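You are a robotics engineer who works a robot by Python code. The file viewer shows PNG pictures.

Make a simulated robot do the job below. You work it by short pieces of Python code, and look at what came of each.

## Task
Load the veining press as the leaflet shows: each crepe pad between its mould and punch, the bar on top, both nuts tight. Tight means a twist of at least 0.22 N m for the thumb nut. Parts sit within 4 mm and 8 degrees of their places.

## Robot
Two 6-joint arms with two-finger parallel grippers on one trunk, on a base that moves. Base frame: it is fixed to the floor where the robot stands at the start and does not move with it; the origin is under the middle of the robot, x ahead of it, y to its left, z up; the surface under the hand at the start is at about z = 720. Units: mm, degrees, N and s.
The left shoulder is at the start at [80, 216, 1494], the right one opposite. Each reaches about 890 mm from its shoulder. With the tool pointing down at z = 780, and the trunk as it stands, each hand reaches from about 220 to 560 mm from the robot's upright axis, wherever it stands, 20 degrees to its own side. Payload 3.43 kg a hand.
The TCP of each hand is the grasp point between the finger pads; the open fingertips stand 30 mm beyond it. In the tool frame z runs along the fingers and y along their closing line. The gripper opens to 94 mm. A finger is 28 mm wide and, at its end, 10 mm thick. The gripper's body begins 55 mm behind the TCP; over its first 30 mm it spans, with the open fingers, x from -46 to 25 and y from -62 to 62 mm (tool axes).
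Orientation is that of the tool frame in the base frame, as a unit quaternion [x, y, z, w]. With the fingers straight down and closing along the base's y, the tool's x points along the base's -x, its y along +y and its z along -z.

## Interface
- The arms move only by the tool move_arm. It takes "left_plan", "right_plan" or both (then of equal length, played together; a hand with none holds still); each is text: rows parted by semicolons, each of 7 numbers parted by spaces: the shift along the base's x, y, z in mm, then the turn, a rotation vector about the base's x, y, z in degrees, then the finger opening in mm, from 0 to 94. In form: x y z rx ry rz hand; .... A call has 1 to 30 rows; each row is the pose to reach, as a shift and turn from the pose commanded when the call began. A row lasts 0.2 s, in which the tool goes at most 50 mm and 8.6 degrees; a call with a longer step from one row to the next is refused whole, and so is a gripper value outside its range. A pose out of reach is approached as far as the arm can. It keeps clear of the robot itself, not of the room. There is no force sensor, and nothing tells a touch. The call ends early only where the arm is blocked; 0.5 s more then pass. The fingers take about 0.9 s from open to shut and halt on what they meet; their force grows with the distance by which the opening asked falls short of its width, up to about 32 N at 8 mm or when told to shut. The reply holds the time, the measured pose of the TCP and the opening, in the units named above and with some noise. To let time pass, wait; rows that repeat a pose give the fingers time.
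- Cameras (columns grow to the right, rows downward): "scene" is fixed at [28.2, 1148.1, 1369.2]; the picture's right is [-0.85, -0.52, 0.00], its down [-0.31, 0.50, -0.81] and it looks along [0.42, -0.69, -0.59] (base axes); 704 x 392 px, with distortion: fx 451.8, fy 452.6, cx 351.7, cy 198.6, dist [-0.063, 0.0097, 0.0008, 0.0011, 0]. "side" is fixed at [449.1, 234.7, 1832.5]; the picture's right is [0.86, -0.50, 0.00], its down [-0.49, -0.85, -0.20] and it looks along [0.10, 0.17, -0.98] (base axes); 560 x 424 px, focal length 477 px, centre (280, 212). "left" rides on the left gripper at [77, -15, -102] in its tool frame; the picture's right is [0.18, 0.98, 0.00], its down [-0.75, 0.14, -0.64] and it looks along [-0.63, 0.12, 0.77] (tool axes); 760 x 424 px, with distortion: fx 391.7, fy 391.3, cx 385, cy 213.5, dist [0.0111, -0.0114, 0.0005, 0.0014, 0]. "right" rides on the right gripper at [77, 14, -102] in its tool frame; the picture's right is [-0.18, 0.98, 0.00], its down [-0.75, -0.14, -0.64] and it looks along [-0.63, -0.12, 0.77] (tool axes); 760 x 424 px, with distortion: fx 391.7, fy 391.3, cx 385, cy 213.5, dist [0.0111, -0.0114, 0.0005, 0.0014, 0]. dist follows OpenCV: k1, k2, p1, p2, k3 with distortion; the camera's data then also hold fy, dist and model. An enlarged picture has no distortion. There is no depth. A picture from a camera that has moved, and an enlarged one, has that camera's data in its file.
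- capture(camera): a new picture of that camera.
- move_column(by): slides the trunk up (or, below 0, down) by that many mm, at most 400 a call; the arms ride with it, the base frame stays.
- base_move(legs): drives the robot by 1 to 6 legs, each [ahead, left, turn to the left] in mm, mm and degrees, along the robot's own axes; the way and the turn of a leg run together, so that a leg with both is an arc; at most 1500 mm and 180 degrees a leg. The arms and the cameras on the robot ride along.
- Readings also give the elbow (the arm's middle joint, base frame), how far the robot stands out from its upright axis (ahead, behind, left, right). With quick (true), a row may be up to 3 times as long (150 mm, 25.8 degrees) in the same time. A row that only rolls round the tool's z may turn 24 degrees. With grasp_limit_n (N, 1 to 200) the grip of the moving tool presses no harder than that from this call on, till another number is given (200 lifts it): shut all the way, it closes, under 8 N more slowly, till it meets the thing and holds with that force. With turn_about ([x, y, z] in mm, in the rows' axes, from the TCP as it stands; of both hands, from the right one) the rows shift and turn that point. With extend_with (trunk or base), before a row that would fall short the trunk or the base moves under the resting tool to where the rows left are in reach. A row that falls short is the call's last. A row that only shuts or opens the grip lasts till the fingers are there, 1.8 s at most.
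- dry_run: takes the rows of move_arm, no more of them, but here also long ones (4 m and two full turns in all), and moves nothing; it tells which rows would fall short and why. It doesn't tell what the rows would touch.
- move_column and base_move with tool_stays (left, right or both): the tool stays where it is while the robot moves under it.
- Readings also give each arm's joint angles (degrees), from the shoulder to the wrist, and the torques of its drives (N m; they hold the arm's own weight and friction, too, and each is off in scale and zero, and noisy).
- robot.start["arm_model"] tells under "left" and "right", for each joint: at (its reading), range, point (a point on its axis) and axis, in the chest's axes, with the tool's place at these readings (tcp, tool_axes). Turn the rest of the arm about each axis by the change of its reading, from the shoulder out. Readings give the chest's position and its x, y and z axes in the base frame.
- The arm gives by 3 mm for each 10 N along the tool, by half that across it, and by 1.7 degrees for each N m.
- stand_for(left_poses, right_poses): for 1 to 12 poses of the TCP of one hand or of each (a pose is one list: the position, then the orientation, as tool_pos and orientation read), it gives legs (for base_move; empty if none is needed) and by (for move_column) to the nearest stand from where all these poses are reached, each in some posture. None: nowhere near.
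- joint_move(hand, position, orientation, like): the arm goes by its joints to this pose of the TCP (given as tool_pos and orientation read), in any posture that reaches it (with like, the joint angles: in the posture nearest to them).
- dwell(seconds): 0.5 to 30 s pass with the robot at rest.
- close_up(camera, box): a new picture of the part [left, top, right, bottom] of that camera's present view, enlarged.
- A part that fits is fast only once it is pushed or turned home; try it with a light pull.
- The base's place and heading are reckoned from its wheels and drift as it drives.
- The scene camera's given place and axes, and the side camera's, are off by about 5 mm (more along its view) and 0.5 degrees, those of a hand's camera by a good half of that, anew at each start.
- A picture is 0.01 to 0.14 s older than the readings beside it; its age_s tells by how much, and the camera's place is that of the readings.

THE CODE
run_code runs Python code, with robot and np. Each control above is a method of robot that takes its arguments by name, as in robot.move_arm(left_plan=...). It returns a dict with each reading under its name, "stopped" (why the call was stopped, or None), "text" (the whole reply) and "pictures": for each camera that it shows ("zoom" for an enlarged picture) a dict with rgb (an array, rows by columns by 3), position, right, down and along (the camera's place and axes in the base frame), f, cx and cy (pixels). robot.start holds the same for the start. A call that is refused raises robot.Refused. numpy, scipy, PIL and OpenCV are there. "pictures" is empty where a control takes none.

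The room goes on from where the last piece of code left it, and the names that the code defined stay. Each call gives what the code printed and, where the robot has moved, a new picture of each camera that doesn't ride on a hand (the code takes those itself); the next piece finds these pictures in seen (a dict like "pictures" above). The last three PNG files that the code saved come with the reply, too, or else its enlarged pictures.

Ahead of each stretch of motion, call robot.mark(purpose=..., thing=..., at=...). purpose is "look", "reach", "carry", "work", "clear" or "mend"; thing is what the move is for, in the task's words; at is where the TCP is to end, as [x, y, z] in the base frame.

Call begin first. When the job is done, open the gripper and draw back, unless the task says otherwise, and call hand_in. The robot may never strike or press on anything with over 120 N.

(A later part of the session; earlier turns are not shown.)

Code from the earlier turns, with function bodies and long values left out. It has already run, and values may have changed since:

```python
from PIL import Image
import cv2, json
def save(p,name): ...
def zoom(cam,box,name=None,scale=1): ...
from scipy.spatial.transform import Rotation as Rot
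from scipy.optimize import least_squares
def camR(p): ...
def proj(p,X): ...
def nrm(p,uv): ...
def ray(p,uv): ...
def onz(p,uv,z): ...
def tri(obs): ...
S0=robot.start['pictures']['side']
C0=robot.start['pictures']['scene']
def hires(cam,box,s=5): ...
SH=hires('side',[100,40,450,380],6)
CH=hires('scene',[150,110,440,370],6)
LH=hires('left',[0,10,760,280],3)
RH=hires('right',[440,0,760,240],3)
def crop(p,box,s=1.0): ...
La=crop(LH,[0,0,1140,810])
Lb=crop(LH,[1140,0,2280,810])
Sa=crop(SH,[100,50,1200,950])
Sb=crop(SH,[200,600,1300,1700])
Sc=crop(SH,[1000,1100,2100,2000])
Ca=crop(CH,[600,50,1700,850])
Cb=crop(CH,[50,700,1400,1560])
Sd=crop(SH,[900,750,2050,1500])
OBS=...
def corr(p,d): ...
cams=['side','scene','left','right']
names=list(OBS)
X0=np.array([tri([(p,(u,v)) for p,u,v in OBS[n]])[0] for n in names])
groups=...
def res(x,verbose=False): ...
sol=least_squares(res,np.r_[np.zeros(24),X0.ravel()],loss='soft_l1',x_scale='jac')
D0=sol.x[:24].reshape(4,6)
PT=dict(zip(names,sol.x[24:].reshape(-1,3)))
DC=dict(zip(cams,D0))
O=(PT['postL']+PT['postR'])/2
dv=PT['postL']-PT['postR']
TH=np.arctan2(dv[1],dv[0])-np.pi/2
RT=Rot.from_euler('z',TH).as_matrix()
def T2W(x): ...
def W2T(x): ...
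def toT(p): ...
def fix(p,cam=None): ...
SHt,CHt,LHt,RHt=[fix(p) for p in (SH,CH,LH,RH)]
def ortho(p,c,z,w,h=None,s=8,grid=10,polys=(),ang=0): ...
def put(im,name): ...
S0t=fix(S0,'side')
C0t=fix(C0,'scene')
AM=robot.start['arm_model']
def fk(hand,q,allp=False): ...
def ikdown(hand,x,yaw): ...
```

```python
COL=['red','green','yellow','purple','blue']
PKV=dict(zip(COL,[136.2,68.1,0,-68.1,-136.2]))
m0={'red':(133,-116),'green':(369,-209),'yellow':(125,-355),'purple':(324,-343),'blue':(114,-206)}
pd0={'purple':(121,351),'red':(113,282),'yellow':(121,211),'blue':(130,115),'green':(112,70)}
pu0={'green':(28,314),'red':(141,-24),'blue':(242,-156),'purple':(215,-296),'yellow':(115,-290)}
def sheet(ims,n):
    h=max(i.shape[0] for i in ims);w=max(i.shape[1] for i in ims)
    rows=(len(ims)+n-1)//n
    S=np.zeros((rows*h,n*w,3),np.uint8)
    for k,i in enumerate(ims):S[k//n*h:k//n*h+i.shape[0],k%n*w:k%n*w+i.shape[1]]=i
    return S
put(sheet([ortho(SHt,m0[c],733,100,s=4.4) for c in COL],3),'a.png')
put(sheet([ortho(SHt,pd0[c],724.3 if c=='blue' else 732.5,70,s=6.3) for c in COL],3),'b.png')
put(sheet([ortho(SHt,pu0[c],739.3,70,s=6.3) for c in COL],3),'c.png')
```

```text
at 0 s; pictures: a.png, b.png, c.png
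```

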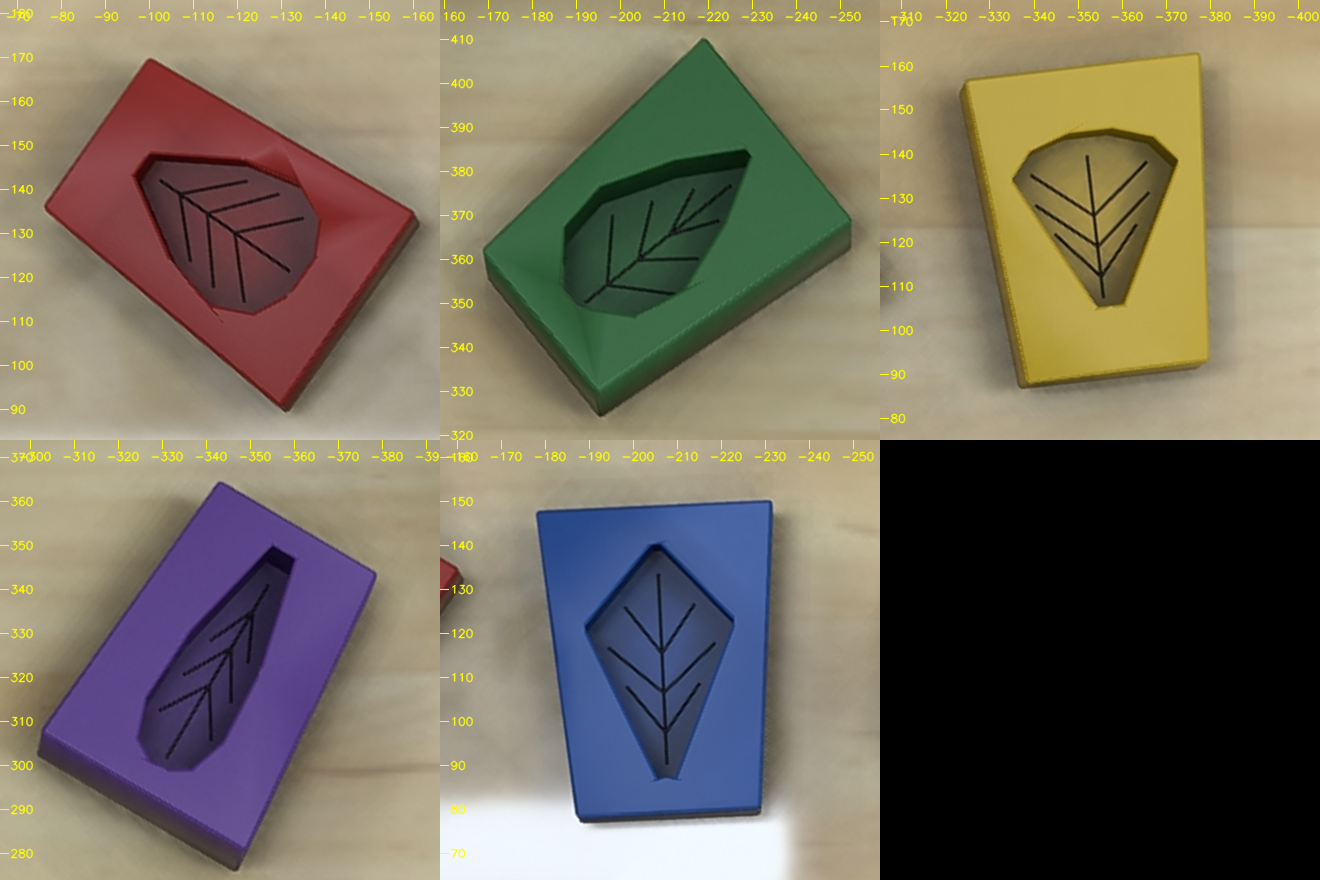

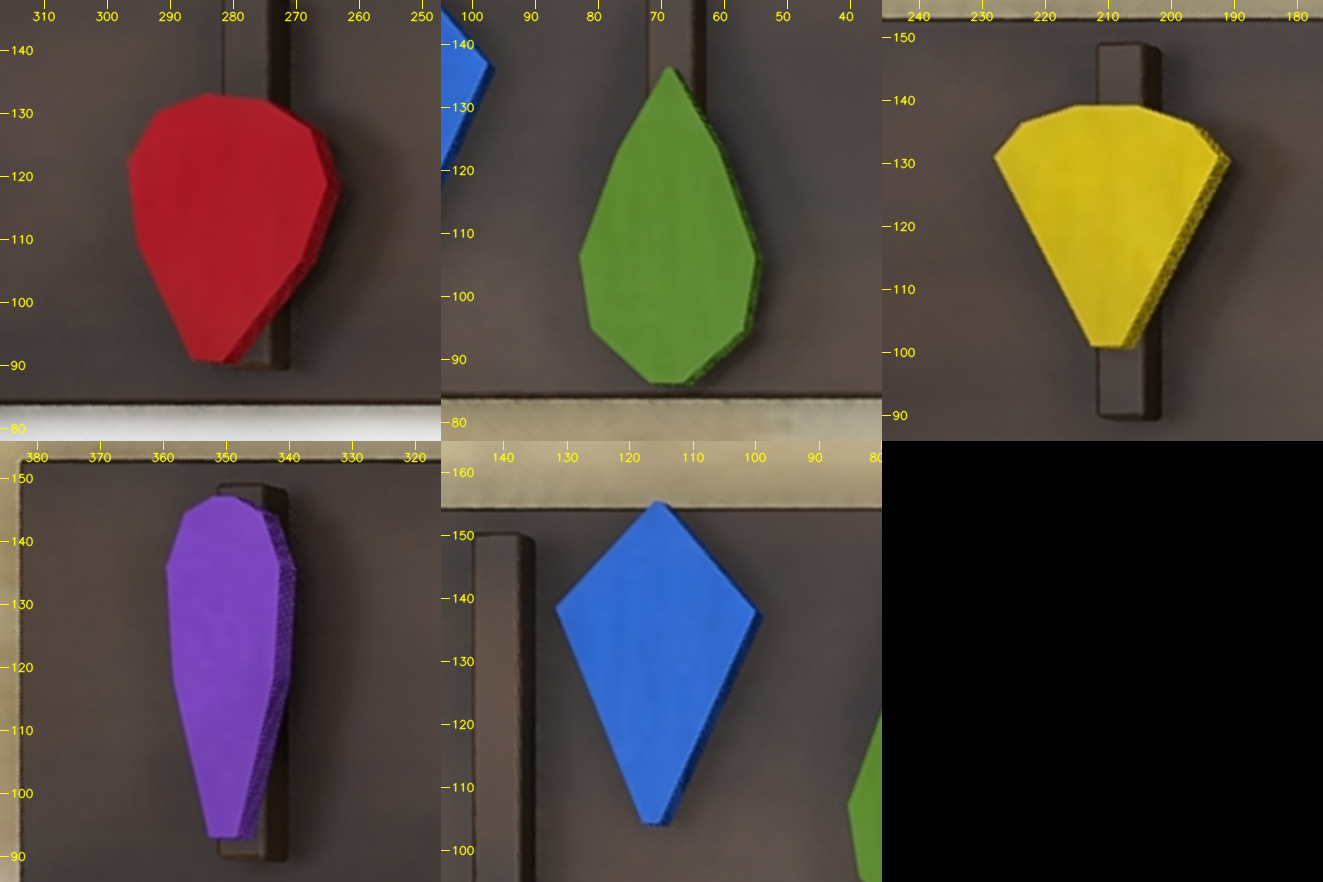

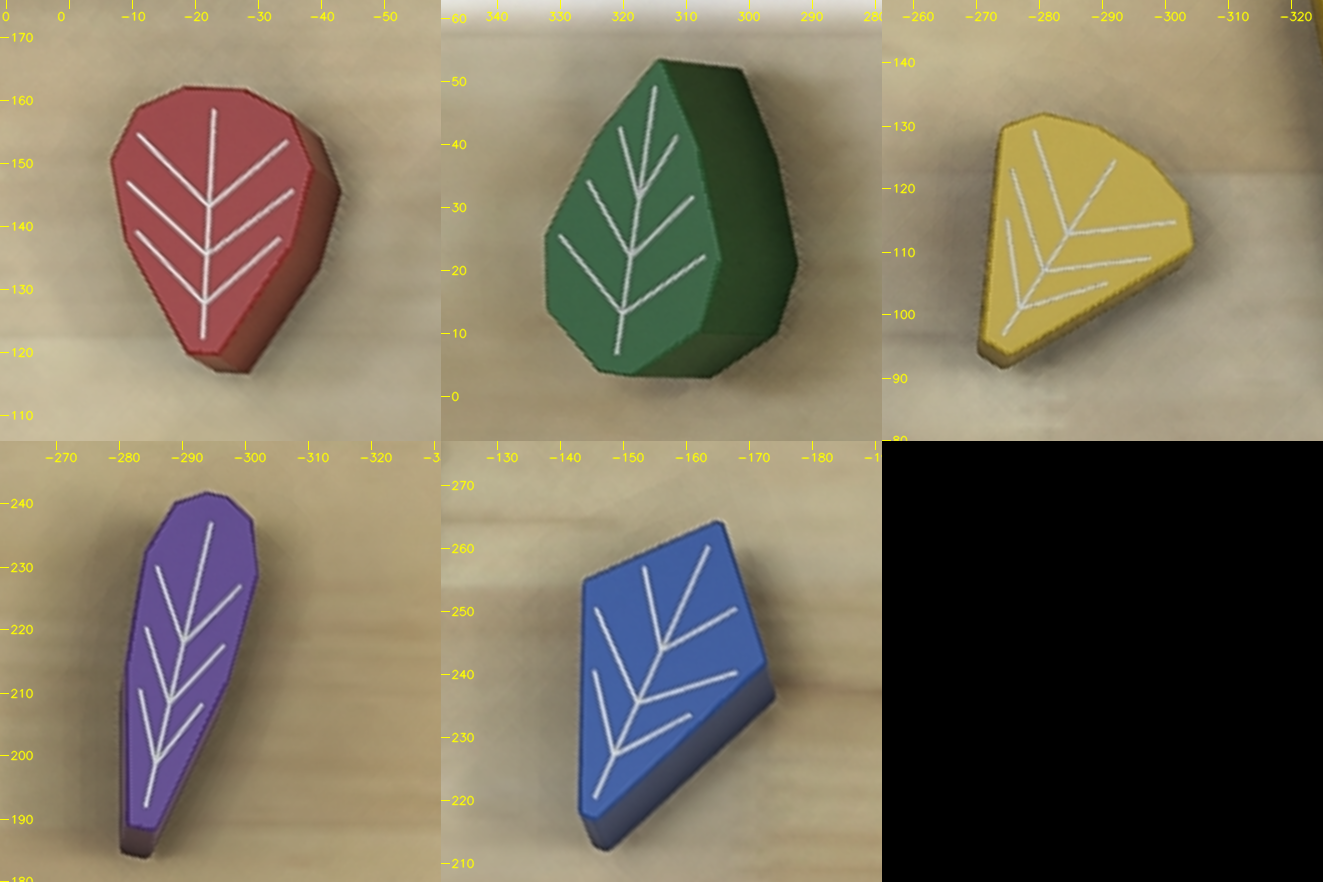

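```python
from scipy.ndimage import map_coordinates, gaussian_filter1d
def sym(h):
    h=np.array(h,float);return np.r_[h*[1,-1],h[::-1]]   # CCW
SHP={'red':sym([(-21,2.5),(-2.5,13),(9.5,16),(17.5,12.7),(21,5)]),
'green':sym([(-25,2.5),(-16.3,12.3),(-5,14),(12,8),(25,0.5)]),
'yellow':sym([(-19,2.5),(11,18),(16.4,13.7),(19,5)]),
'purple':sym([(-27,2.5),(-2.5,8),(16,9),(24.5,6),(27,2)]),
'blue':sym([(-25.5,1.7),(8.5,16),(25.5,0.7)])}
MOULD=sym([(-35,20.7),(35,26.5)])
POCK=sym([(-36,21.8),(36,27.6)])
def offs(P,d):
    n=len(P);out=[]
    E=np.roll(P,-1,0)-P;N=np.c_[E[:,1],-E[:,0]];N/=np.linalg.norm(N,axis=1)[:,None]
    for i in range(n):
        a,b=N[i-1],N[i];out.append(P[i]+d*(a+b)/(1+a@b))
    return np.array(out)
def circ(r,n=24,ph=0):
    a=np.arange(n)*2*np.pi/n+ph;return np.c_[r*np.cos(a),r*np.sin(a)]
def place(P,pose):
    """pose: u,v,z,yaw[,rx,ry] deg; P n x 2 or 3"""
    P=np.array(P,float)
    if P.shape[1]==2:P=np.c_[P,np.zeros(len(P))]
    R=Rot.from_euler('z',pose[3],degrees=True)
    if len(pose)>4:R=R*Rot.from_rotvec([pose[4],pose[5],0],degrees=True)
    return R.apply(P)+pose[:3]
def loop(P,z=0):
    P=np.c_[P,np.full(len(P),z)];return np.stack([P,np.roll(P,-1,0)],1)
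def prism(P,h,pose,cam):
    """top loop and the bottom edges that face the camera (local axes)"""
    S=loop(P);B=loop(P,-h)
    R=Rot.from_euler('z',pose[3],degrees=True);c=R.inv().apply(np.array(cam['position'])-pose[:3])
    E=B[:,1]-B[:,0];N=np.c_[E[:,1],-E[:,0],0*E[:,0]];N/=np.linalg.norm(N,axis=1)[:,None]
    d=c-B[:,0];vis=(N*d).sum(1)/np.linalg.norm(d,axis=1)>0.15
    return np.r_[S,B[vis]] if h>0 else S
def samples(S,step,margin=0.6):
    P=[];D=[]
    for a,b in S:
        L=np.linalg.norm(b-a);m=min(margin,L*0.3);n=max(1,int((L-2*m)/step))
        for t in (m+(np.arange(n)+.5)*(L-2*m)/n):P.append(a+(b-a)*t/L);D.append((b-a)/L)
    return np.array(P),np.array(D)
def limg(p):
    if '_l' not in p or p['_l'].shape!=p['rgb'].shape:p['_l']=np.log(cv2.GaussianBlur(p['rgb'].astype(np.float32),(0,0),0.9)+25)
    return p['_l']
def search(p,X,Dr,rng,thr=0.012):
    """edge points near projected X (rng in mm); returns idx, found uv, normals, px per mm"""
    uv=proj(p,X);t=proj(p,X+0.1*Dr)-uv;t/=np.linalg.norm(t,axis=1)[:,None]+1e-9;n=np.c_[-t[:,1],t[:,0]]
    dep=(X-p['position'])@camR(p)[2];k=p['f']/dep
    r=max(2.5,rng*np.median(np.abs(k)));s=np.arange(-np.ceil(r)-2,np.ceil(r)+2.01,0.5)
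    L=limg(p);H,W=L.shape[:2];prof=0
    for o in(-2,0,2):
        q=uv[:,None,:]+s[None,:,None]*n[:,None,:]+o*t[:,None,:]-0.5
        prof=prof+cv2.remap(L,q[...,0].astype(np.float32),q[...,1].astype(np.float32),cv2.INTER_LINEAR,borderMode=cv2.BORDER_REPLICATE)/3
    g=np.linalg.norm(gaussian_filter1d(prof,1.5,axis=1,order=1),axis=2)*2
    w=np.exp(-0.5*(s/r)**2)*(np.abs(s)<=r)
    pk=np.zeros_like(g,bool);pk[:,1:-1]=(g[:,1:-1]>=g[:,:-2])&(g[:,1:-1]>=g[:,2:])
    sc=np.sqrt(g)*w*pk;j=np.clip(sc.argmax(1),1,len(s)-2);i=np.arange(len(X))
    a,b,c=g[i,j-1],g[i,j],g[i,j+1];off=s[j]+0.5*np.clip(0.5*(a-c)/(a-2*b+c-1e-9),-1,1)
    ok=(sc.max(1)>0)&(b>thr)&(dep>20)&(uv[:,0]>r+4)&(uv[:,0]<W-r-4)&(uv[:,1]>r+4)&(uv[:,1]<H-r-4)
    if p.get('mask') is not None:
        ii=np.clip(uv.astype(int),0,[W-1,H-1]);ok&=~p['mask'][ii[:,1],ii[:,0]]
    return ok,uv+off[:,None]*n,n,k
def fitpose(pics,segf,pose0,sig,rngs=(2.5,1.5,0.8,0.5),step=1.0,ret=False):
    """segf(pose,cam)->local segments; sig: prior sd of each pose entry"""
    pose0=np.array(pose0,float);pose=pose0.copy();sig=np.array(sig,float)
    for rng in rngs:
        dat=[]
        for p in pics:
            P,D=samples(segf(pose,p),step);X=place(P,pose);Dr=place(P+D,pose)-X
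            ok,uv,n,k=search(p,X,Dr,rng)
            if ok.sum():dat.append((p,P[ok],uv[ok],n[ok],k[ok]))
        def r(x):
            return np.concatenate([((proj(p,place(P,x))-uv)*n).sum(1)/k/(0.25*rng) for p,P,uv,n,k in dat])
        def f(x):
            e=r(x);return np.r_[np.sign(e)*np.sqrt(np.log1p(e*e)),(x-pose0)/sig*2]
        pose=least_squares(f,pose,x_scale=np.minimum(sig,1)).x
    e=r(pose)*0.25*rng
    return pose,(len(e),round(float(np.mean(np.abs(e)<0.25)),2),round(float(np.median(np.abs(e))),2))
def draw(p,segs,col=(0,255,255),im=None):
    im=np.ascontiguousarray(p['rgb'].copy()) if im is None else im
    for a,b in segs:
        uv=proj(p,[a,b])-0.5
        if np.abs(uv).max()<1e5:cv2.line(im,tuple(np.round(uv[0]*16).astype(int).tolist()),tuple(np.round(uv[1]*16).astype(int).tolist()),col,1,cv2.LINE_AA,4)
    return im
def wseg(S,pose):return place(S.reshape(-1,3),pose).reshape(-1,2,3)
CAV={c:offs(SHP[c],0.9) for c in COL}
def seg_mould(c):return lambda pose,cam:np.r_[loop(MOULD),loop(CAV[c])]
def seg_part(c,h):return lambda pose,cam:prism(SHP[c],h,pose,cam)
MP={};PD={};PU={}
for c,i in zip(COL,[(132.8,-116,733,-125.2),(366,-209.5,733,-48),(125,-355,733,6.5),(324,-343,733,149.7),(114,-206.5,733,2.5)]):
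    MP[c],q=fitpose([SHt]+([CHt] if c!='green' else []),seg_mould(c),i,[5,5,2 if c!='green' else .01,5]);print('mould',c,MP[c],q)
for c,i in zip(COL,[(111.6,281.8,732.5,-4),(111.3,69,732.5,0),(120,210,732.5,0),(120,350.4,732.5,0),(129.8,115.8,724.3,0)]):
    PD[c],q=fitpose([SHt,CHt],seg_part(c,5),i,[5,5,2,5]);print('pad',c,PD[c],q)
for c,i in zip(COL,[(141,-22.2,739.3,-2.5),(28.5,317.8,739.3,-8),(111,-283.5,739.3,-32),(215,-289,739.3,-13),(241,-155,739.3,-24.5)]):
    PU[c],q=fitpose([SHt,CHt],seg_part(c,24),i,[5,5,2,5]);print('punch',c,PU[c],q)
S=np.concatenate([wseg(seg_mould(c)(MP[c],CHt),MP[c]) for c in COL]+[wseg(prism(MOULD,18,MP[c],CHt),MP[c]) for c in COL]+[wseg(seg_part(c,5)(PD[c],CHt),PD[c]) for c in COL]+[wseg(seg_part(c,24)(PU[c],CHt),PU[c]) for c in COL]+[wseg(loop(POCK),[0,PKV[c],732.25,0]) for c in COL])
im=draw(CHt,S);put(im[50:850,600:1700],'a.png');put(im[700:1560,50:1400],'b.png')
```

```text
mould red [ 132.42 -115.98  733.31 -125.3 ] (666, 0.57, 0.18)
mould green [ 367.89 -208.87  733.    -50.99] (340, 0.62, 0.17)
mould yellow [ 125.37 -355.31  732.52    6.79] (669, 0.67, 0.17)
mould purple [ 324.12 -343.35  732.72  149.55] (686, 0.6, 0.15)
mould blue [ 113.78 -205.94  733.02    2.64] (697, 0.62, 0.14)
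pad red [111.08 282.   732.36  -6.21] (273, 0.74, 0.14)
pad green [111.35  69.04 732.32  -0.49] (302, 0.85, 0.08)
pad yellow [120.23 210.41 732.4   -0.03] (275, 0.88, 0.05)
pad purple [120.6  350.69 732.29   0.06] (307, 0.95, 0.07)
pad blue [129.95 116.12 724.47  -1.35] (317, 0.82, 0.1)
punch red [140.33 -21.85 739.29  -2.98] (268, 0.46, 0.29)
punch green [ 28.68 317.88 739.2   -7.94] (311, 0.69, 0.11)
punch yellow [ 111.29 -283.56  738.58  -32.36] (233, 0.61, 0.13)
punch purple [ 215.23 -289.89  738.57  -12.82] (262, 0.71, 0.11)
punch blue [ 240.89 -154.72  738.82  -24.72] (302, 0.65, 0.17)
at 0 s; pictures: a.png, b.png
```

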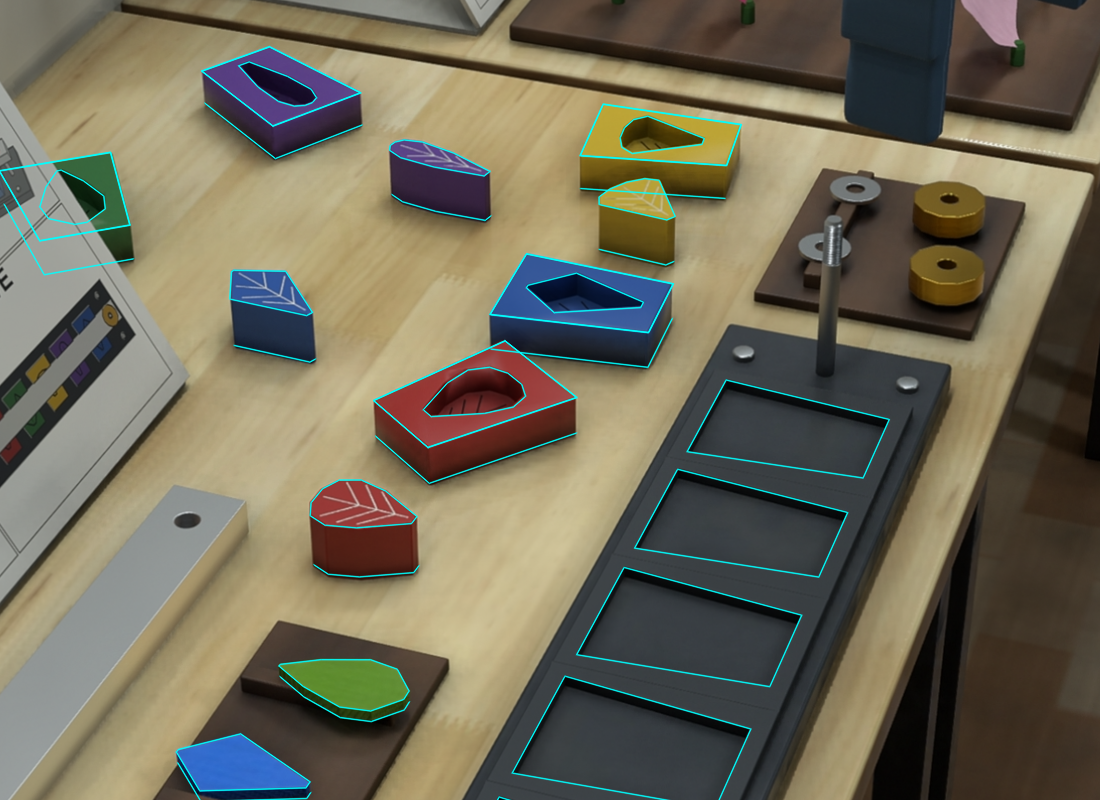

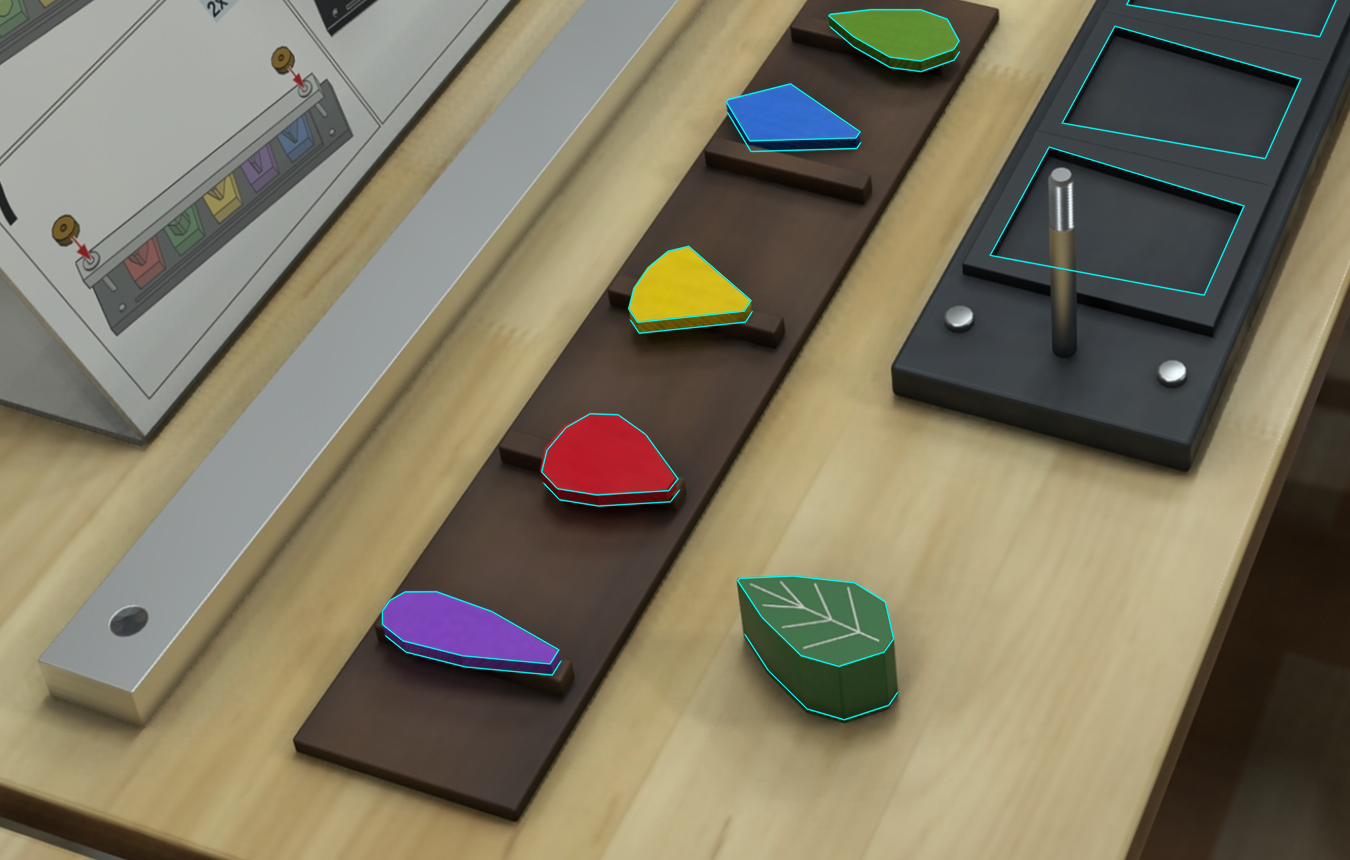

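```python
def rect(a,b):return sym([(-a/2,b/2),(a/2,b/2)])
BARP=rect(32,421)
def seg_bar(pose,cam):return np.r_[prism(BARP,14,pose,cam),loop(circ(5.2,12)+[0,190.4]),loop(circ(5.2,12)+[0,-190.4])]
BAR,q=fitpose([SHt,CHt],seg_bar,[212,187,729.5,-1.05],[3,3,2,2],step=2);print('bar',BAR,q)
PLATE=rect(100,431)
def seg_press(pose,cam):
    return np.concatenate([loop(PLATE,-5.25)]+[loop(POCK+[0,PKV[c]]) for c in COL])
q=fitpose([SHt,CHt],seg_press,[0,0,732.25,0],[3,3,2,2],step=2);print('press',q)
q=fitpose([SHt,CHt],lambda a,b:loop(rect(70,360)),[120.2,210.3,718.85,0],[3,3,2,2],step=2);print('padtray',q)
q=fitpose([SHt,CHt],lambda a,b:loop(rect(100,120)),[0,-315.8,718.85,0],[3,3,2,2],step=2);print('nuttray',q)
for zf in(725,723,721):
    print(zf,end=' ')
Z1=zoom('scene',[332,158,364,182]);Z1=fix(Z1,'scene')
S=np.concatenate([wseg(loop(CAV['blue'],-d),MP['blue']) for d in (0,10)])
put(cv2.resize(draw(Z1,S),None,fx=1.5,fy=1.5),'a.png')
im=ortho(SHt,(212,0),729.5,60,s=8,polys=[place(BARP,BAR),place(circ(5.2)+[0,-190.4],BAR)])
im2=ortho(SHt,(0,-190),727,120,s=4,polys=[PLATE,circ(4)+[0,-190.46]])
im3=ortho(SHt,(26,-288),729.3,40,s=12,polys=[circ(12)+[26,-287.76],circ(4.5)+[26,-287.76]])
im4=ortho(SHt,(-20,-338.6),735.4,48,s=10,polys=[circ(17)+[-20.14,-338.57],circ(4.5)+[-20.14,-338.57]])
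put(sheet([im,im2,im3,im4],2),'b.png')
Z2=zoom('side',[110,320,320,424],'c.png',2)
print('wheel',onz(C0,[(448,340),(455,385),(490,390),(640,372)],100))
```

```text
bar [211.42 187.22 730.14  -1.01] (1206, 0.73, 0.08)
press (array([ -0.23,  -0.5 , 731.84,  -0.01]), (2187, 0.7, 0.12))
padtray (array([120.12, 210.44, 719.31,  -0.01]), (850, 0.56, 0.15))
nuttray (array([  -0.02, -315.76,  718.5 ,    0.01]), (420, 0.65, 0.08))
725 723 721 wheel [[ 246.28  177.84  100.  ]
 [ 164.19  322.65  100.  ]
 [  65.88  283.46  100.  ]
 [-332.24  -21.97  100.  ]]
at 0 s; pictures: a.png, b.png, c.png
```

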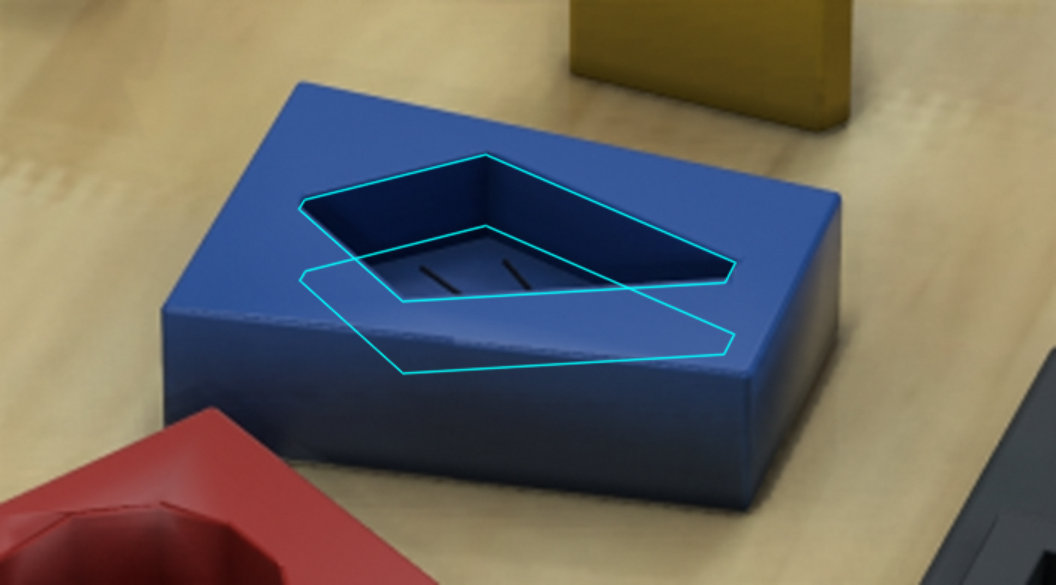

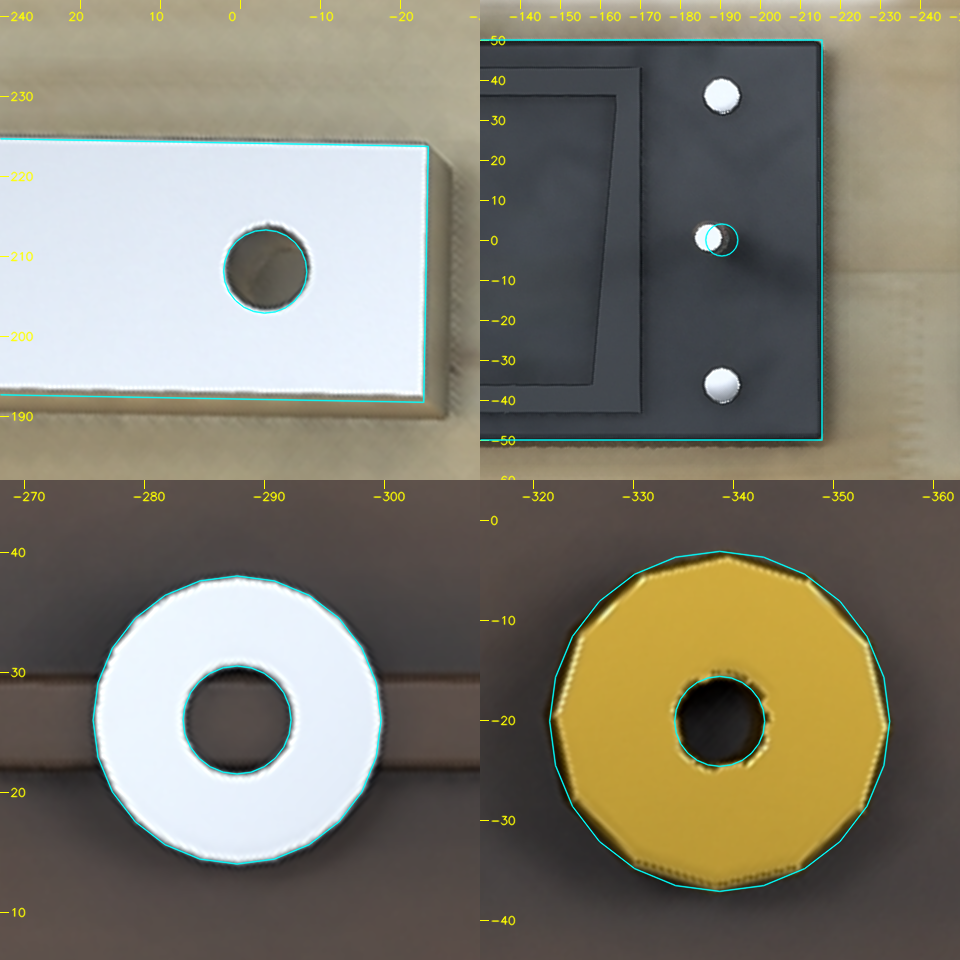

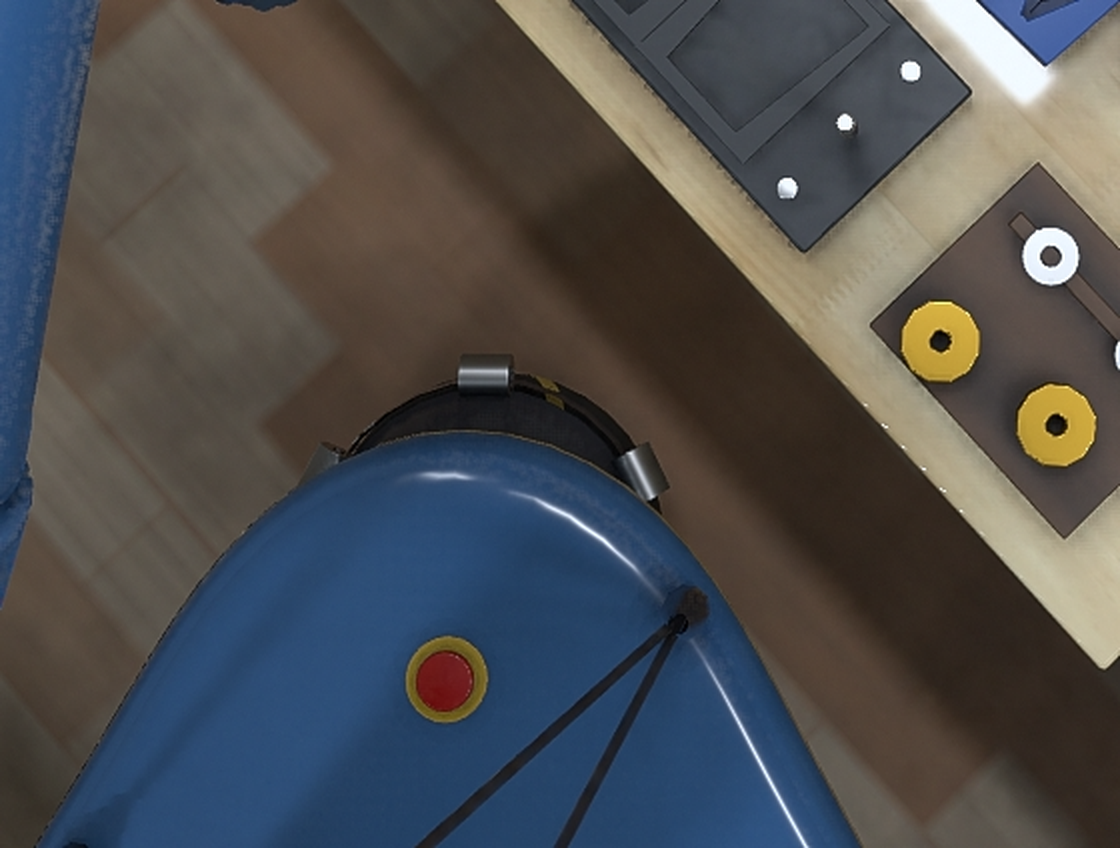

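```python
def zrange(stand,hand,x):
    R=Rot.from_euler('z',stand[2],degrees=True);ok=[]
    for cz in range(1000,1509,4):
        xc=R.inv().apply(np.array(x,float)-[stand[0],stand[1],cz]);r=ikdown(hand,xc,0)
        if r and r[1]<672 and abs(r[0][5])<113 and r[0][3]<145 and abs(r[0][0])<100:ok.append(cz)
    return (ok[0],ok[-1]) if ok else None
L=[('right','mg',(368,-209,752)),('right','mg+',(368,-209,790)),('right','mp',(324,-343,752)),('right','pkB',(0,-136,800)),('right','pkR',(0,136,800)),('right','pkY',(0,0,800)),
('left','padP',(120,350,758)),('left','pkR',(0,136,810)),('left','pkB',(0,-136,810)),('left','puG',(28,318,790)),('right','puB',(241,-155,752)),('right','pkB2',(0,-136,830)),
('left','bar',(211,187,748)),('left','bar2',(0,0,850)),('left','post',(0,190,860)),('right','post',(0,-190,860)),('left','nut1',(-32,-281,752)),('right','nut2',(-20,-339,752)),('right','nut2+',(-20,-339,850))]
for st in[(-335,-5,8),(-350,-10,10),(-330,-10,0),(-370,-20,15)]:
    print(st,[(h[0]+n,zrange(st,h,x)) for h,n,x in L])
def quatT(yaw):return (Rot.from_euler('z',yaw+np.degrees(TH),degrees=True)*Rot.from_quat([0,1,0,0])).as_quat()
print(robot.stand_for(right_poses=[list(T2W(x))+list(quatT(y)) for x,y in[((368,-209,752),40),((324,-343,752),60),((0,136,790),90),((0,-136,790),90)]],left_poses=[list(T2W(x))+list(quatT(y)) for x,y in[((120,350,758),0),((0,-136,790),0),((211,187,750),-90)]])['text'])
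```

```text
(-335, -5, 8) [('rmg', (1092, 1268)), ('rmg+', (1132, 1308)), ('rmp', (1124, 1316)), ('rpkB', (1276, 1508)), ('rpkR', (1264, 1508)), ('rpkY', (1280, 1508)), ('lpadP', (1220, 1480)), ('lpkR', (1292, 1508)), ('lpkB', (1260, 1508)), ('lpuG', (1272, 1508)), ('rpuB', (1196, 1436)), ('rpkB2', (1304, 1508)), ('lbar', (1176, 1400)), ('lbar2', (1328, 1508)), ('lpost', (1340, 1508)), ('rpost', (1332, 1508)), ('lnut1', (1128, 1324)), ('rnut2', (1228, 1508)), ('rnut2+', (1324, 1508))]
(-350, -10, 10) [('rmg', (1084, 1252)), ('rmg+', (1120, 1292)), ('rmp', (1116, 1304)), ('rpkB', (1276, 1508)), ('rpkR', (1264, 1508)), ('rpkY', (1280, 1508)), ('lpadP', (1212, 1460)), ('lpkR', (1292, 1508)), ('lpkB', (1252, 1496)), ('lpuG', (1268, 1508)), ('rpuB', (1192, 1428)), ('rpkB2', (1304, 1508)), ('lbar', (1160, 1376)), ('lbar2', (1324, 1508)), ('lpost', (1340, 1508)), ('rpost', (1332, 1508)), ('lnut1', (1120, 1312)), ('rnut2', (1228, 1508)), ('rnut2+', (1328, 1508))]
(-330, -10, 0) [('rmg', (1056, 1216)), ('rmg+', (1096, 1256)), ('rmp', (1104, 1284)), ('rpkB', (1280, 1508)), ('rpkR', (1256, 1508)), ('rpkY', (1280, 1508)), ('lpadP', (1228, 1504)), ('lpkR', (1288, 1508)), ('lpkB', (1272, 1508)), ('lpuG', (1272, 1508)), ('rpuB', (1180, 1408)), ('rpkB2', (1308, 1508)), ('lbar', (1196, 1440)), ('lbar2', (1332, 1508)), ('lpost', (1336, 1508)), ('rpost', (1336, 1508)), ('lnut1', (1156, 1364)), ('rnut2', (1228, 1508)), ('rnut2+', (1328, 1508))]
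(-370, -20, 15) [('rmg', (1076, 1248)), ('rmg+', (1116, 1284)), ('rmp', (1112, 1300)), ('rpkB', (1276, 1508)), ('rpkR', (1264, 1508)), ('rpkY', (1280, 1508)), ('lpadP', (1188, 1420)), ('lpkR', (1288, 1508)), ('lpkB', (1240, 1472)), ('lpuG', (1260, 1508)), ('rpuB', (1188, 1424)), ('rpkB2', (1308, 1508)), ('lbar', (1128, 1320)), ('lbar2', (1316, 1508)), ('lpost', (1340, 1508)), ('rpost', (1336, 1508)), ('lnut1', (1104, 1288)), ('rnut2', (1228, 1508)), ('rnut2+', (1328, 1508))]
legs: None
by: None
at 0 s; pictures: scene, side
```

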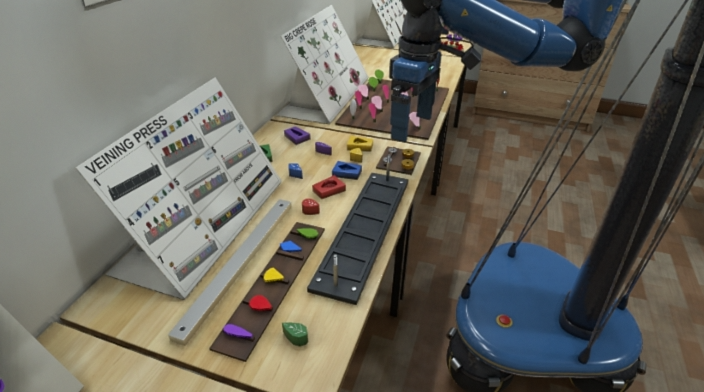

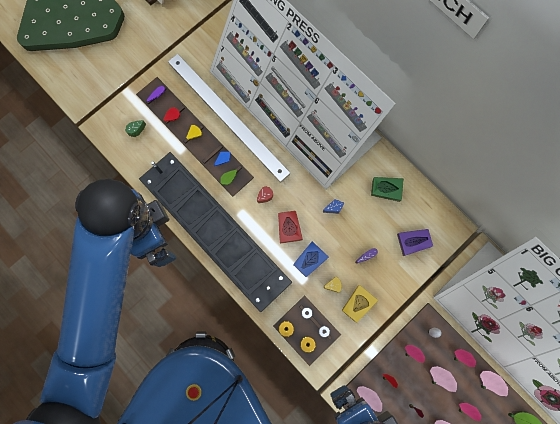

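```python
def dry_from(stand,cz,hand,poses):
    R=Rot.from_euler('z',stand[2],degrees=True);x0=np.array(robot.start[hand+'_tool_pos']);rows=[]
    for x,y in poses:
        xc=R.inv().apply(np.array(x,float)-[stand[0],stand[1],cz])+[1.2,0,1494.7]
        rows.append('%.1f %.1f %.1f 0 0 %.1f 90'%(*(xc-x0),y-stand[2]))
    return robot.dry_run(**{hand+'_plan':';'.join(rows)})['text']
st=(-318,-10,8)
for cz in(1285,):
    print(dry_from(st,cz,'right',[((132,-116,800),-35),((132,-116,752),-35),((60,100,795),90),((0,136,795),90),((0,136,764),90),((250,-209,800),40),((368,-209,800),40),((368,-209,752),40),((0,68,795),90),((0,-136,795),90),((324,-343,752),60),((0,-68,795),-90)]))
print(dry_from(st,1360,'right',[((241,-155,752),-25),((0,-136,830),0),((-20,-339,752),0),((0,-190,860),0),((0,-190,820),150),((0,-190,820),0),((0,-190,820),-150)]))
print(dry_from(st,1360,'left',[((120,350,758),0),((0,-136,810),0),((0,136,810),0),((211,187,748),-90),((0,0,850),-90),((0,190,860),0),((0,190,820),150),((0,190,820),0),((0,190,820),-150)]))
```

```text
every row is in reach
right hand would fall short: row 3, 4 (row 3: the arm would meet the robot's body; short by 85.0 mm and 0.0 degrees; another posture of the arm reaches the last pose; with extend_with the robot looks for a place from which the rows are in reach)
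left hand would fall short: row 2, 3, 4, 5, 6 (row 2: the arm would meet the other arm; short by 298.0 mm and 0.0 degrees; another posture of the arm reaches the last pose; with extend_with the robot looks for a place from which the rows are in reach)
at 0 s; pictures: scene, side
```

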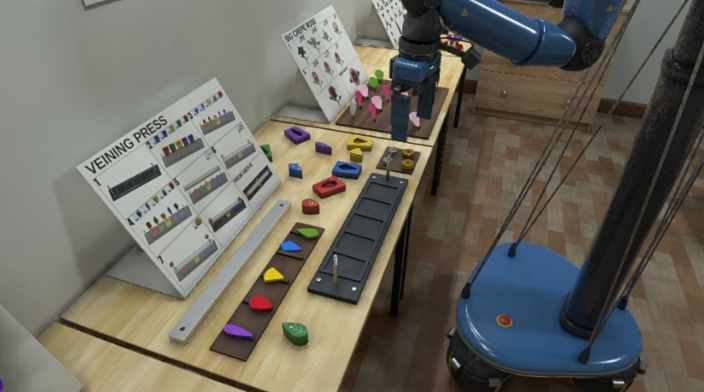

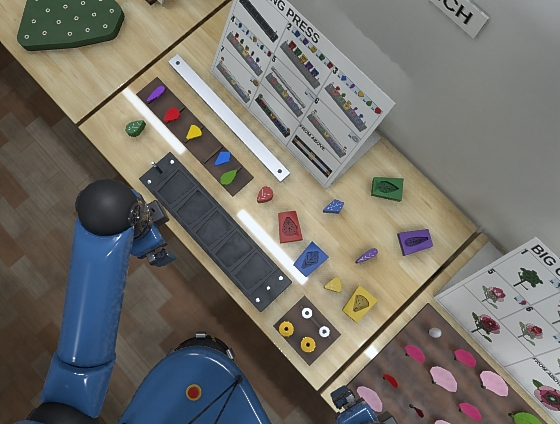

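```python
for st in[(-335,-30,8),(-345,-20,8),(-335,-30,0),(-345,-40,4)]:
    print(st,zrange(st,'right',(368,-209,752)),zrange(st,'right',(0,68,785)),zrange(st,'left',(211,187,748)))
    print(' R',dry_from(st,1360,'right',[((100,-300,800),0),((26,-344,758),90),((-20,-339,752),0),((-32,-281,752),0),((0,-190,860),0),((0,-190,820),0)])[:150])
    print(' L',dry_from(st,1360,'left',[((120,350,758),0),((28,318,758),0),((0,136,780),0),((0,190,860),0),((0,190,820),0)])[:150])
```

```text
(-335, -30, 8) (1092, 1268) (1260, 1508) (1176, 1404)
 R right hand would fall short: row 3, 4, 5 (row 3: the arm would meet the robot's body; short by 18.0 mm and 34.0 degrees; another posture of the arm re
 L every row is in reach
(-345, -20, 8) (1080, 1248) (1260, 1508) (1168, 1392)
 R right hand would fall short: row 3, 4, 5 (row 3: the arm would meet the robot's body; short by 7.0 mm and 14.0 degrees; another posture of the arm rea
 L every row is in reach
(-335, -30, 0) (1048, 1204) (1252, 1508) (1192, 1436)
 R every row is in reach
 L every row is in reach
(-345, -40, 4) (1056, 1216) (1252, 1508) (1180, 1408)
 R every row is in reach
 L every row is in reach
at 0 s; pictures: scene, side
```

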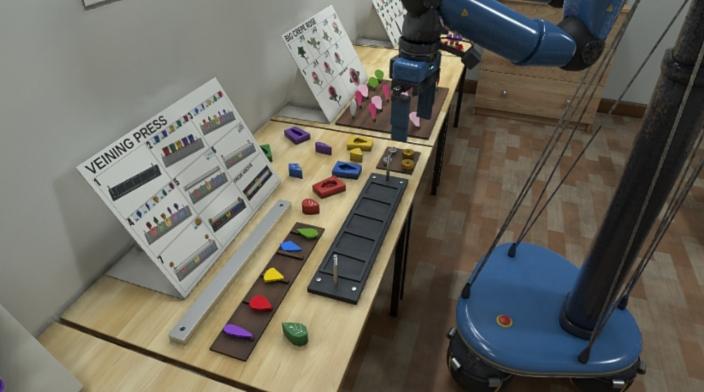

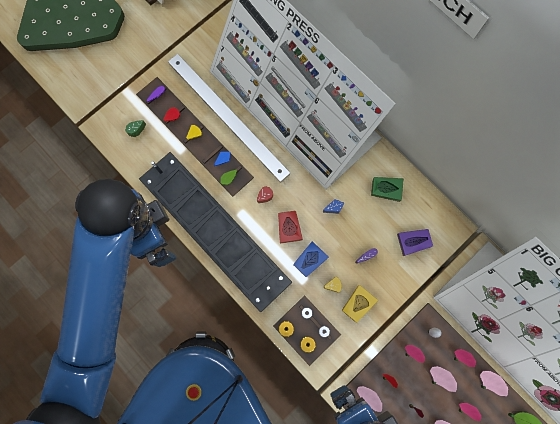

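```python
for st in[(-322,-55,4),(-320,-60,6)]:
    print(st,[(h[0]+n,zrange(st,h,x)) for h,n,x in L])
    print(' M',dry_from(st,1275,'right',[((132,-116,800),-35),((132,-116,752),-35),((60,100,790),90),((0,136,790),90),((0,136,764),90),((250,-209,800),40),((368,-209,800),40),((368,-209,752),40),((0,68,790),90),((0,-136,790),90),((125,-355,752),96),((324,-343,752),60),((0,-68,790),-90)])[:190])
    print(' R',dry_from(st,1360,'right',[((100,-300,800),0),((26,-344,758),90),((-20,-339,752),0),((-32,-281,752),0),((0,-190,860),0),((0,-190,820),0)])[:150])
    print(' L',dry_from(st,1360,'left',[((120,350,758),0),((28,318,758),0),((0,136,780),0),((0,190,860),0),((0,190,820),0)])[:150])
```

```text
(-322, -55, 4) [('rmg', (1088, 1260)), ('rmg+', (1124, 1300)), ('rmp', (1132, 1332)), ('rpkB', (1280, 1508)), ('rpkR', (1248, 1492)), ('rpkY', (1280, 1508)), ('lpadP', (1220, 1484)), ('lpkR', (1288, 1508)), ('lpkB', (1280, 1508)), ('lpuG', (1272, 1508)), ('rpuB', (1188, 1424)), ('rpkB2', (1308, 1508)), ('lbar', (1192, 1432)), ('lbar2', (1332, 1508)), ('lpost', (1336, 1508)), ('rpost', (1336, 1508)), ('lnut1', (1176, 1404)), ('rnut2', (1224, 1508)), ('rnut2+', (1320, 1508))]
 M every row is in reach
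 R every row is in reach
 L every row is in reach
(-320, -60, 6) [('rmg', (1100, 1280)), ('rmg+', (1136, 1316)), ('rmp', (1144, 1344)), ('rpkB', (1276, 1508)), ('rpkR', (1248, 1496)), ('rpkY', (1280, 1508)), ('lpadP', (1220, 1480)), ('lpkR', (1288, 1508)), ('lpkB', (1280, 1508)), ('lpuG', (1272, 1508)), ('rpuB', (1192, 1432)), ('rpkB2', (1308, 1508)), ('lbar', (1188, 1428)), ('lbar2', (1332, 1508)), ('lpost', (1340, 1508)), ('rpost', (1332, 1508)), ('lnut1', (1176, 1404)), ('rnut2', (1220, 1508)), ('rnut2+', (1320, 1508))]
 M every row is in reach
 R right hand would fall short: row 3 (row 3: the arm would meet the robot's body; short by 10.0 mm and 19.0 degrees; another posture of the arm reaches 
 L every row is in reach
at 0 s; pictures: scene, side
```

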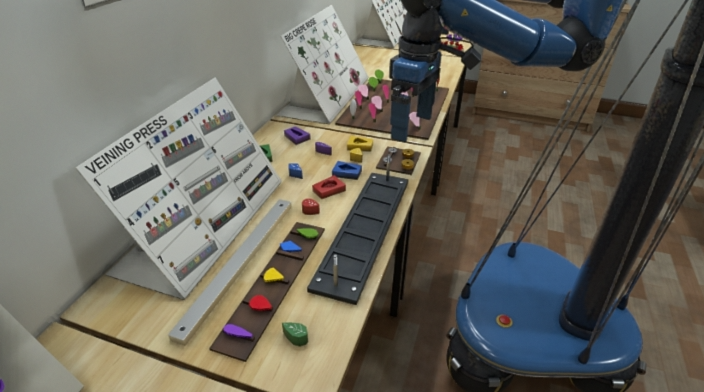

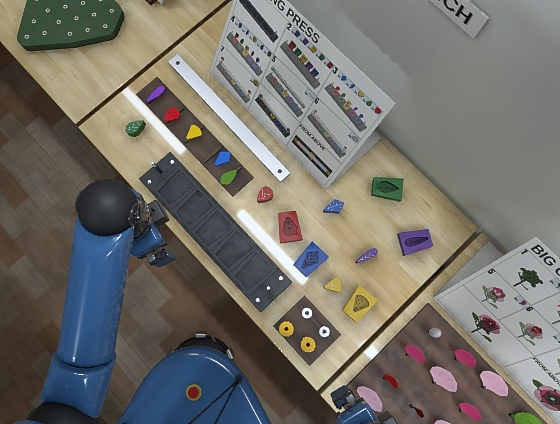

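```python
st=(-322,-60,4)
Dw=T2W([st[0],st[1],0])[:2];th=np.radians(st[2])+TH
leg=Rot.from_euler('z',-th/2).apply([*Dw,0])[:2]/np.sinc(th/2/np.pi)
print(Dw,np.degrees(th),leg)
robot.mark(purpose='reach',thing='red mould',at=[float(v) for v in T2W([132,-116,752])])
r=robot.base_move(legs=[[float(leg[0]),float(leg[1]),float(np.degrees(th))]])
print(r['text'])
```

```text
[104.33 336.  ] 17.022933014798596 [153.47 318.03]
time: 2.5
left_tool_pos: [270.3, 876.0, 1023.8]
left_orientation: [-0.149, 0.989, 0.001, 0.0]
left_grip_width: 93.9
left_joint angles: [45.6, -0.8, 0.0, 115.0, 0.0, -114.2, -45.5]
left_joint torques: [0.46, 6.05, -0.1, 10.35, -0.16, 0.12, -0.02]
left_elbow: [130.1, 609.5, 1132.3]
right_tool_pos: [536.4, 501.1, 1055.3]
right_orientation: [-0.148, 0.989, 0.001, 0.0]
right_grip_width: 94.3
right_joint angles: [-31.7, 17.4, 0.0, 97.7, 0.0, -115.1, 31.7]
right_joint torques: [-0.48, 14.72, 0.0, 7.02, 0.24, 0.11, -0.14]
right_elbow: [336.5, 274.8, 1161.1]
trunk travel left (down, up): [-826.0, 14.0]
robot x, y, heading: [100.6, 349.3, 17.4]
stands out: [513.0, 406.0, 516.0, 376.0]
chest position: [101.6, 346.4, 1495.5]
chest axes: [[0.9561, 0.2931, 0.0008], [-0.2931, 0.9561, 0.0025], [-0.0001, -0.0027, 1.0]]
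at 3 s; pictures: scene, side
```

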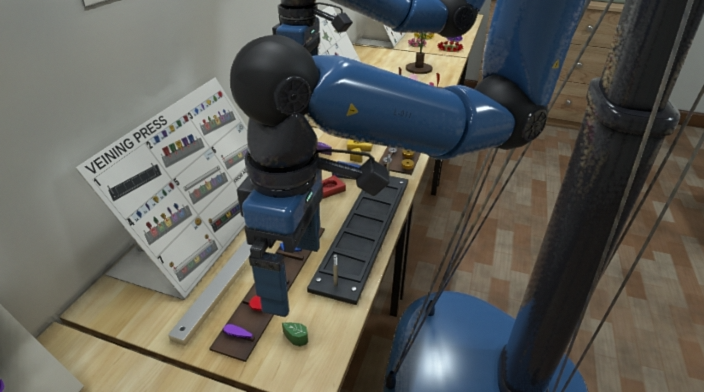

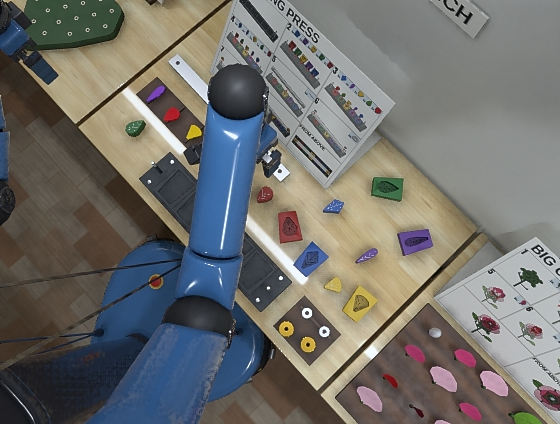

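```python
def boxpts(x,y,z):return np.array([[a,b,c] for a in x for b in y for c in z],float)
CAMP={'left':np.array([77,-15,-102.]),'right':np.array([77,14,-102.])}
def toolpose(r,hand):return np.array(r[hand+'_tool_pos'],float),Rot.from_quat(r[hand+'_orientation']).as_matrix()
def fingermask(p,X,A,w,m=2.0):
    M=np.zeros(p['rgb'].shape[:2],np.uint8)
    parts=[boxpts((-46,27),(-66,66),(-54,-75))]
    for s in(1,-1):
        a=s*(w/2-m*0.5)
        parts.append(np.r_[boxpts((-14-m,14+m),(a,s*(w/2+10+m)),(30+m,)),boxpts((-14-m,14+m),(a,s*(w/2+14+m)),(5,))])
        parts.append(np.r_[boxpts((-16-m,16+m),(a,s*(w/2+17+m)),(8,)),boxpts((-18-m,18+m),(a,s*(w/2+26+m)),(-55,))])
    q={k:v for k,v in p.items() if k!='dist'}
    for P in parts:
        uv=np.clip(proj(q,P@A.T+X),-20000,20000);cv2.fillConvexPoly(M,cv2.convexHull(uv.astype(np.int32)),1)
    return M>0
def shot(hand,box=(0,0,760,330),s=2.5):
    r=robot.capture(camera=hand)
    p=hires(hand,box,s);p['X'],p['A']=toolpose(r,hand) if hand+'_tool_pos' in r else toolpose(LAST,hand)
    p['w']=(r if hand+'_grip_width' in r else LAST)[hand+'_grip_width']
    p['mask']=fingermask(p,p['X'],p['A'],p['w'])
    return p
LAST=r
rr=robot.capture(camera='right');print(rr.keys(),rr['text'])
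R1=shot('right');L1=shot('left')
def small(im,w=1250):return cv2.resize(im,(w,int(im.shape[0]*w/im.shape[1])),interpolation=cv2.INTER_AREA)
def static(skip=()):
    S=[wseg(loop(PLATE),[0,0,727,0])]+[wseg(loop(POCK),[0,PKV[c],732.25,0]) for c in COL if 'k'+c not in skip]
    S+=[wseg(loop(rect(69.6,359.6)),[120.2,210.3,718.85,0]),wseg(loop(rect(99.6,119.6)),[0,-315.8,718.85,0])]
    if 'bar' not in skip:S+=[wseg(np.r_[loop(BARP),loop(circ(5.3,12)+[0,190.4]),loop(circ(5.3,12)+[0,-190.4])],BAR)]
    for c in COL:
        if 'm'+c not in skip:S.append(wseg(np.r_[loop(MOULD),loop(CAV[c])],MP[c]))
        if 'd'+c not in skip:S.append(wseg(loop(SHP[c]),PD[c]))
        if 'u'+c not in skip:S.append(wseg(loop(SHP[c]),PU[c]))
    return np.concatenate(S)
for p,n in((R1,'a.png'),(L1,'b.png')):
    q=fix(p);im=draw(q,static());im[p['mask']]//=2;put(small(im),n)
```

```text
dict_keys(['stopped', 'text', 'taken', 'pictures']) taken
at 3 s; pictures: a.png, b.png
```

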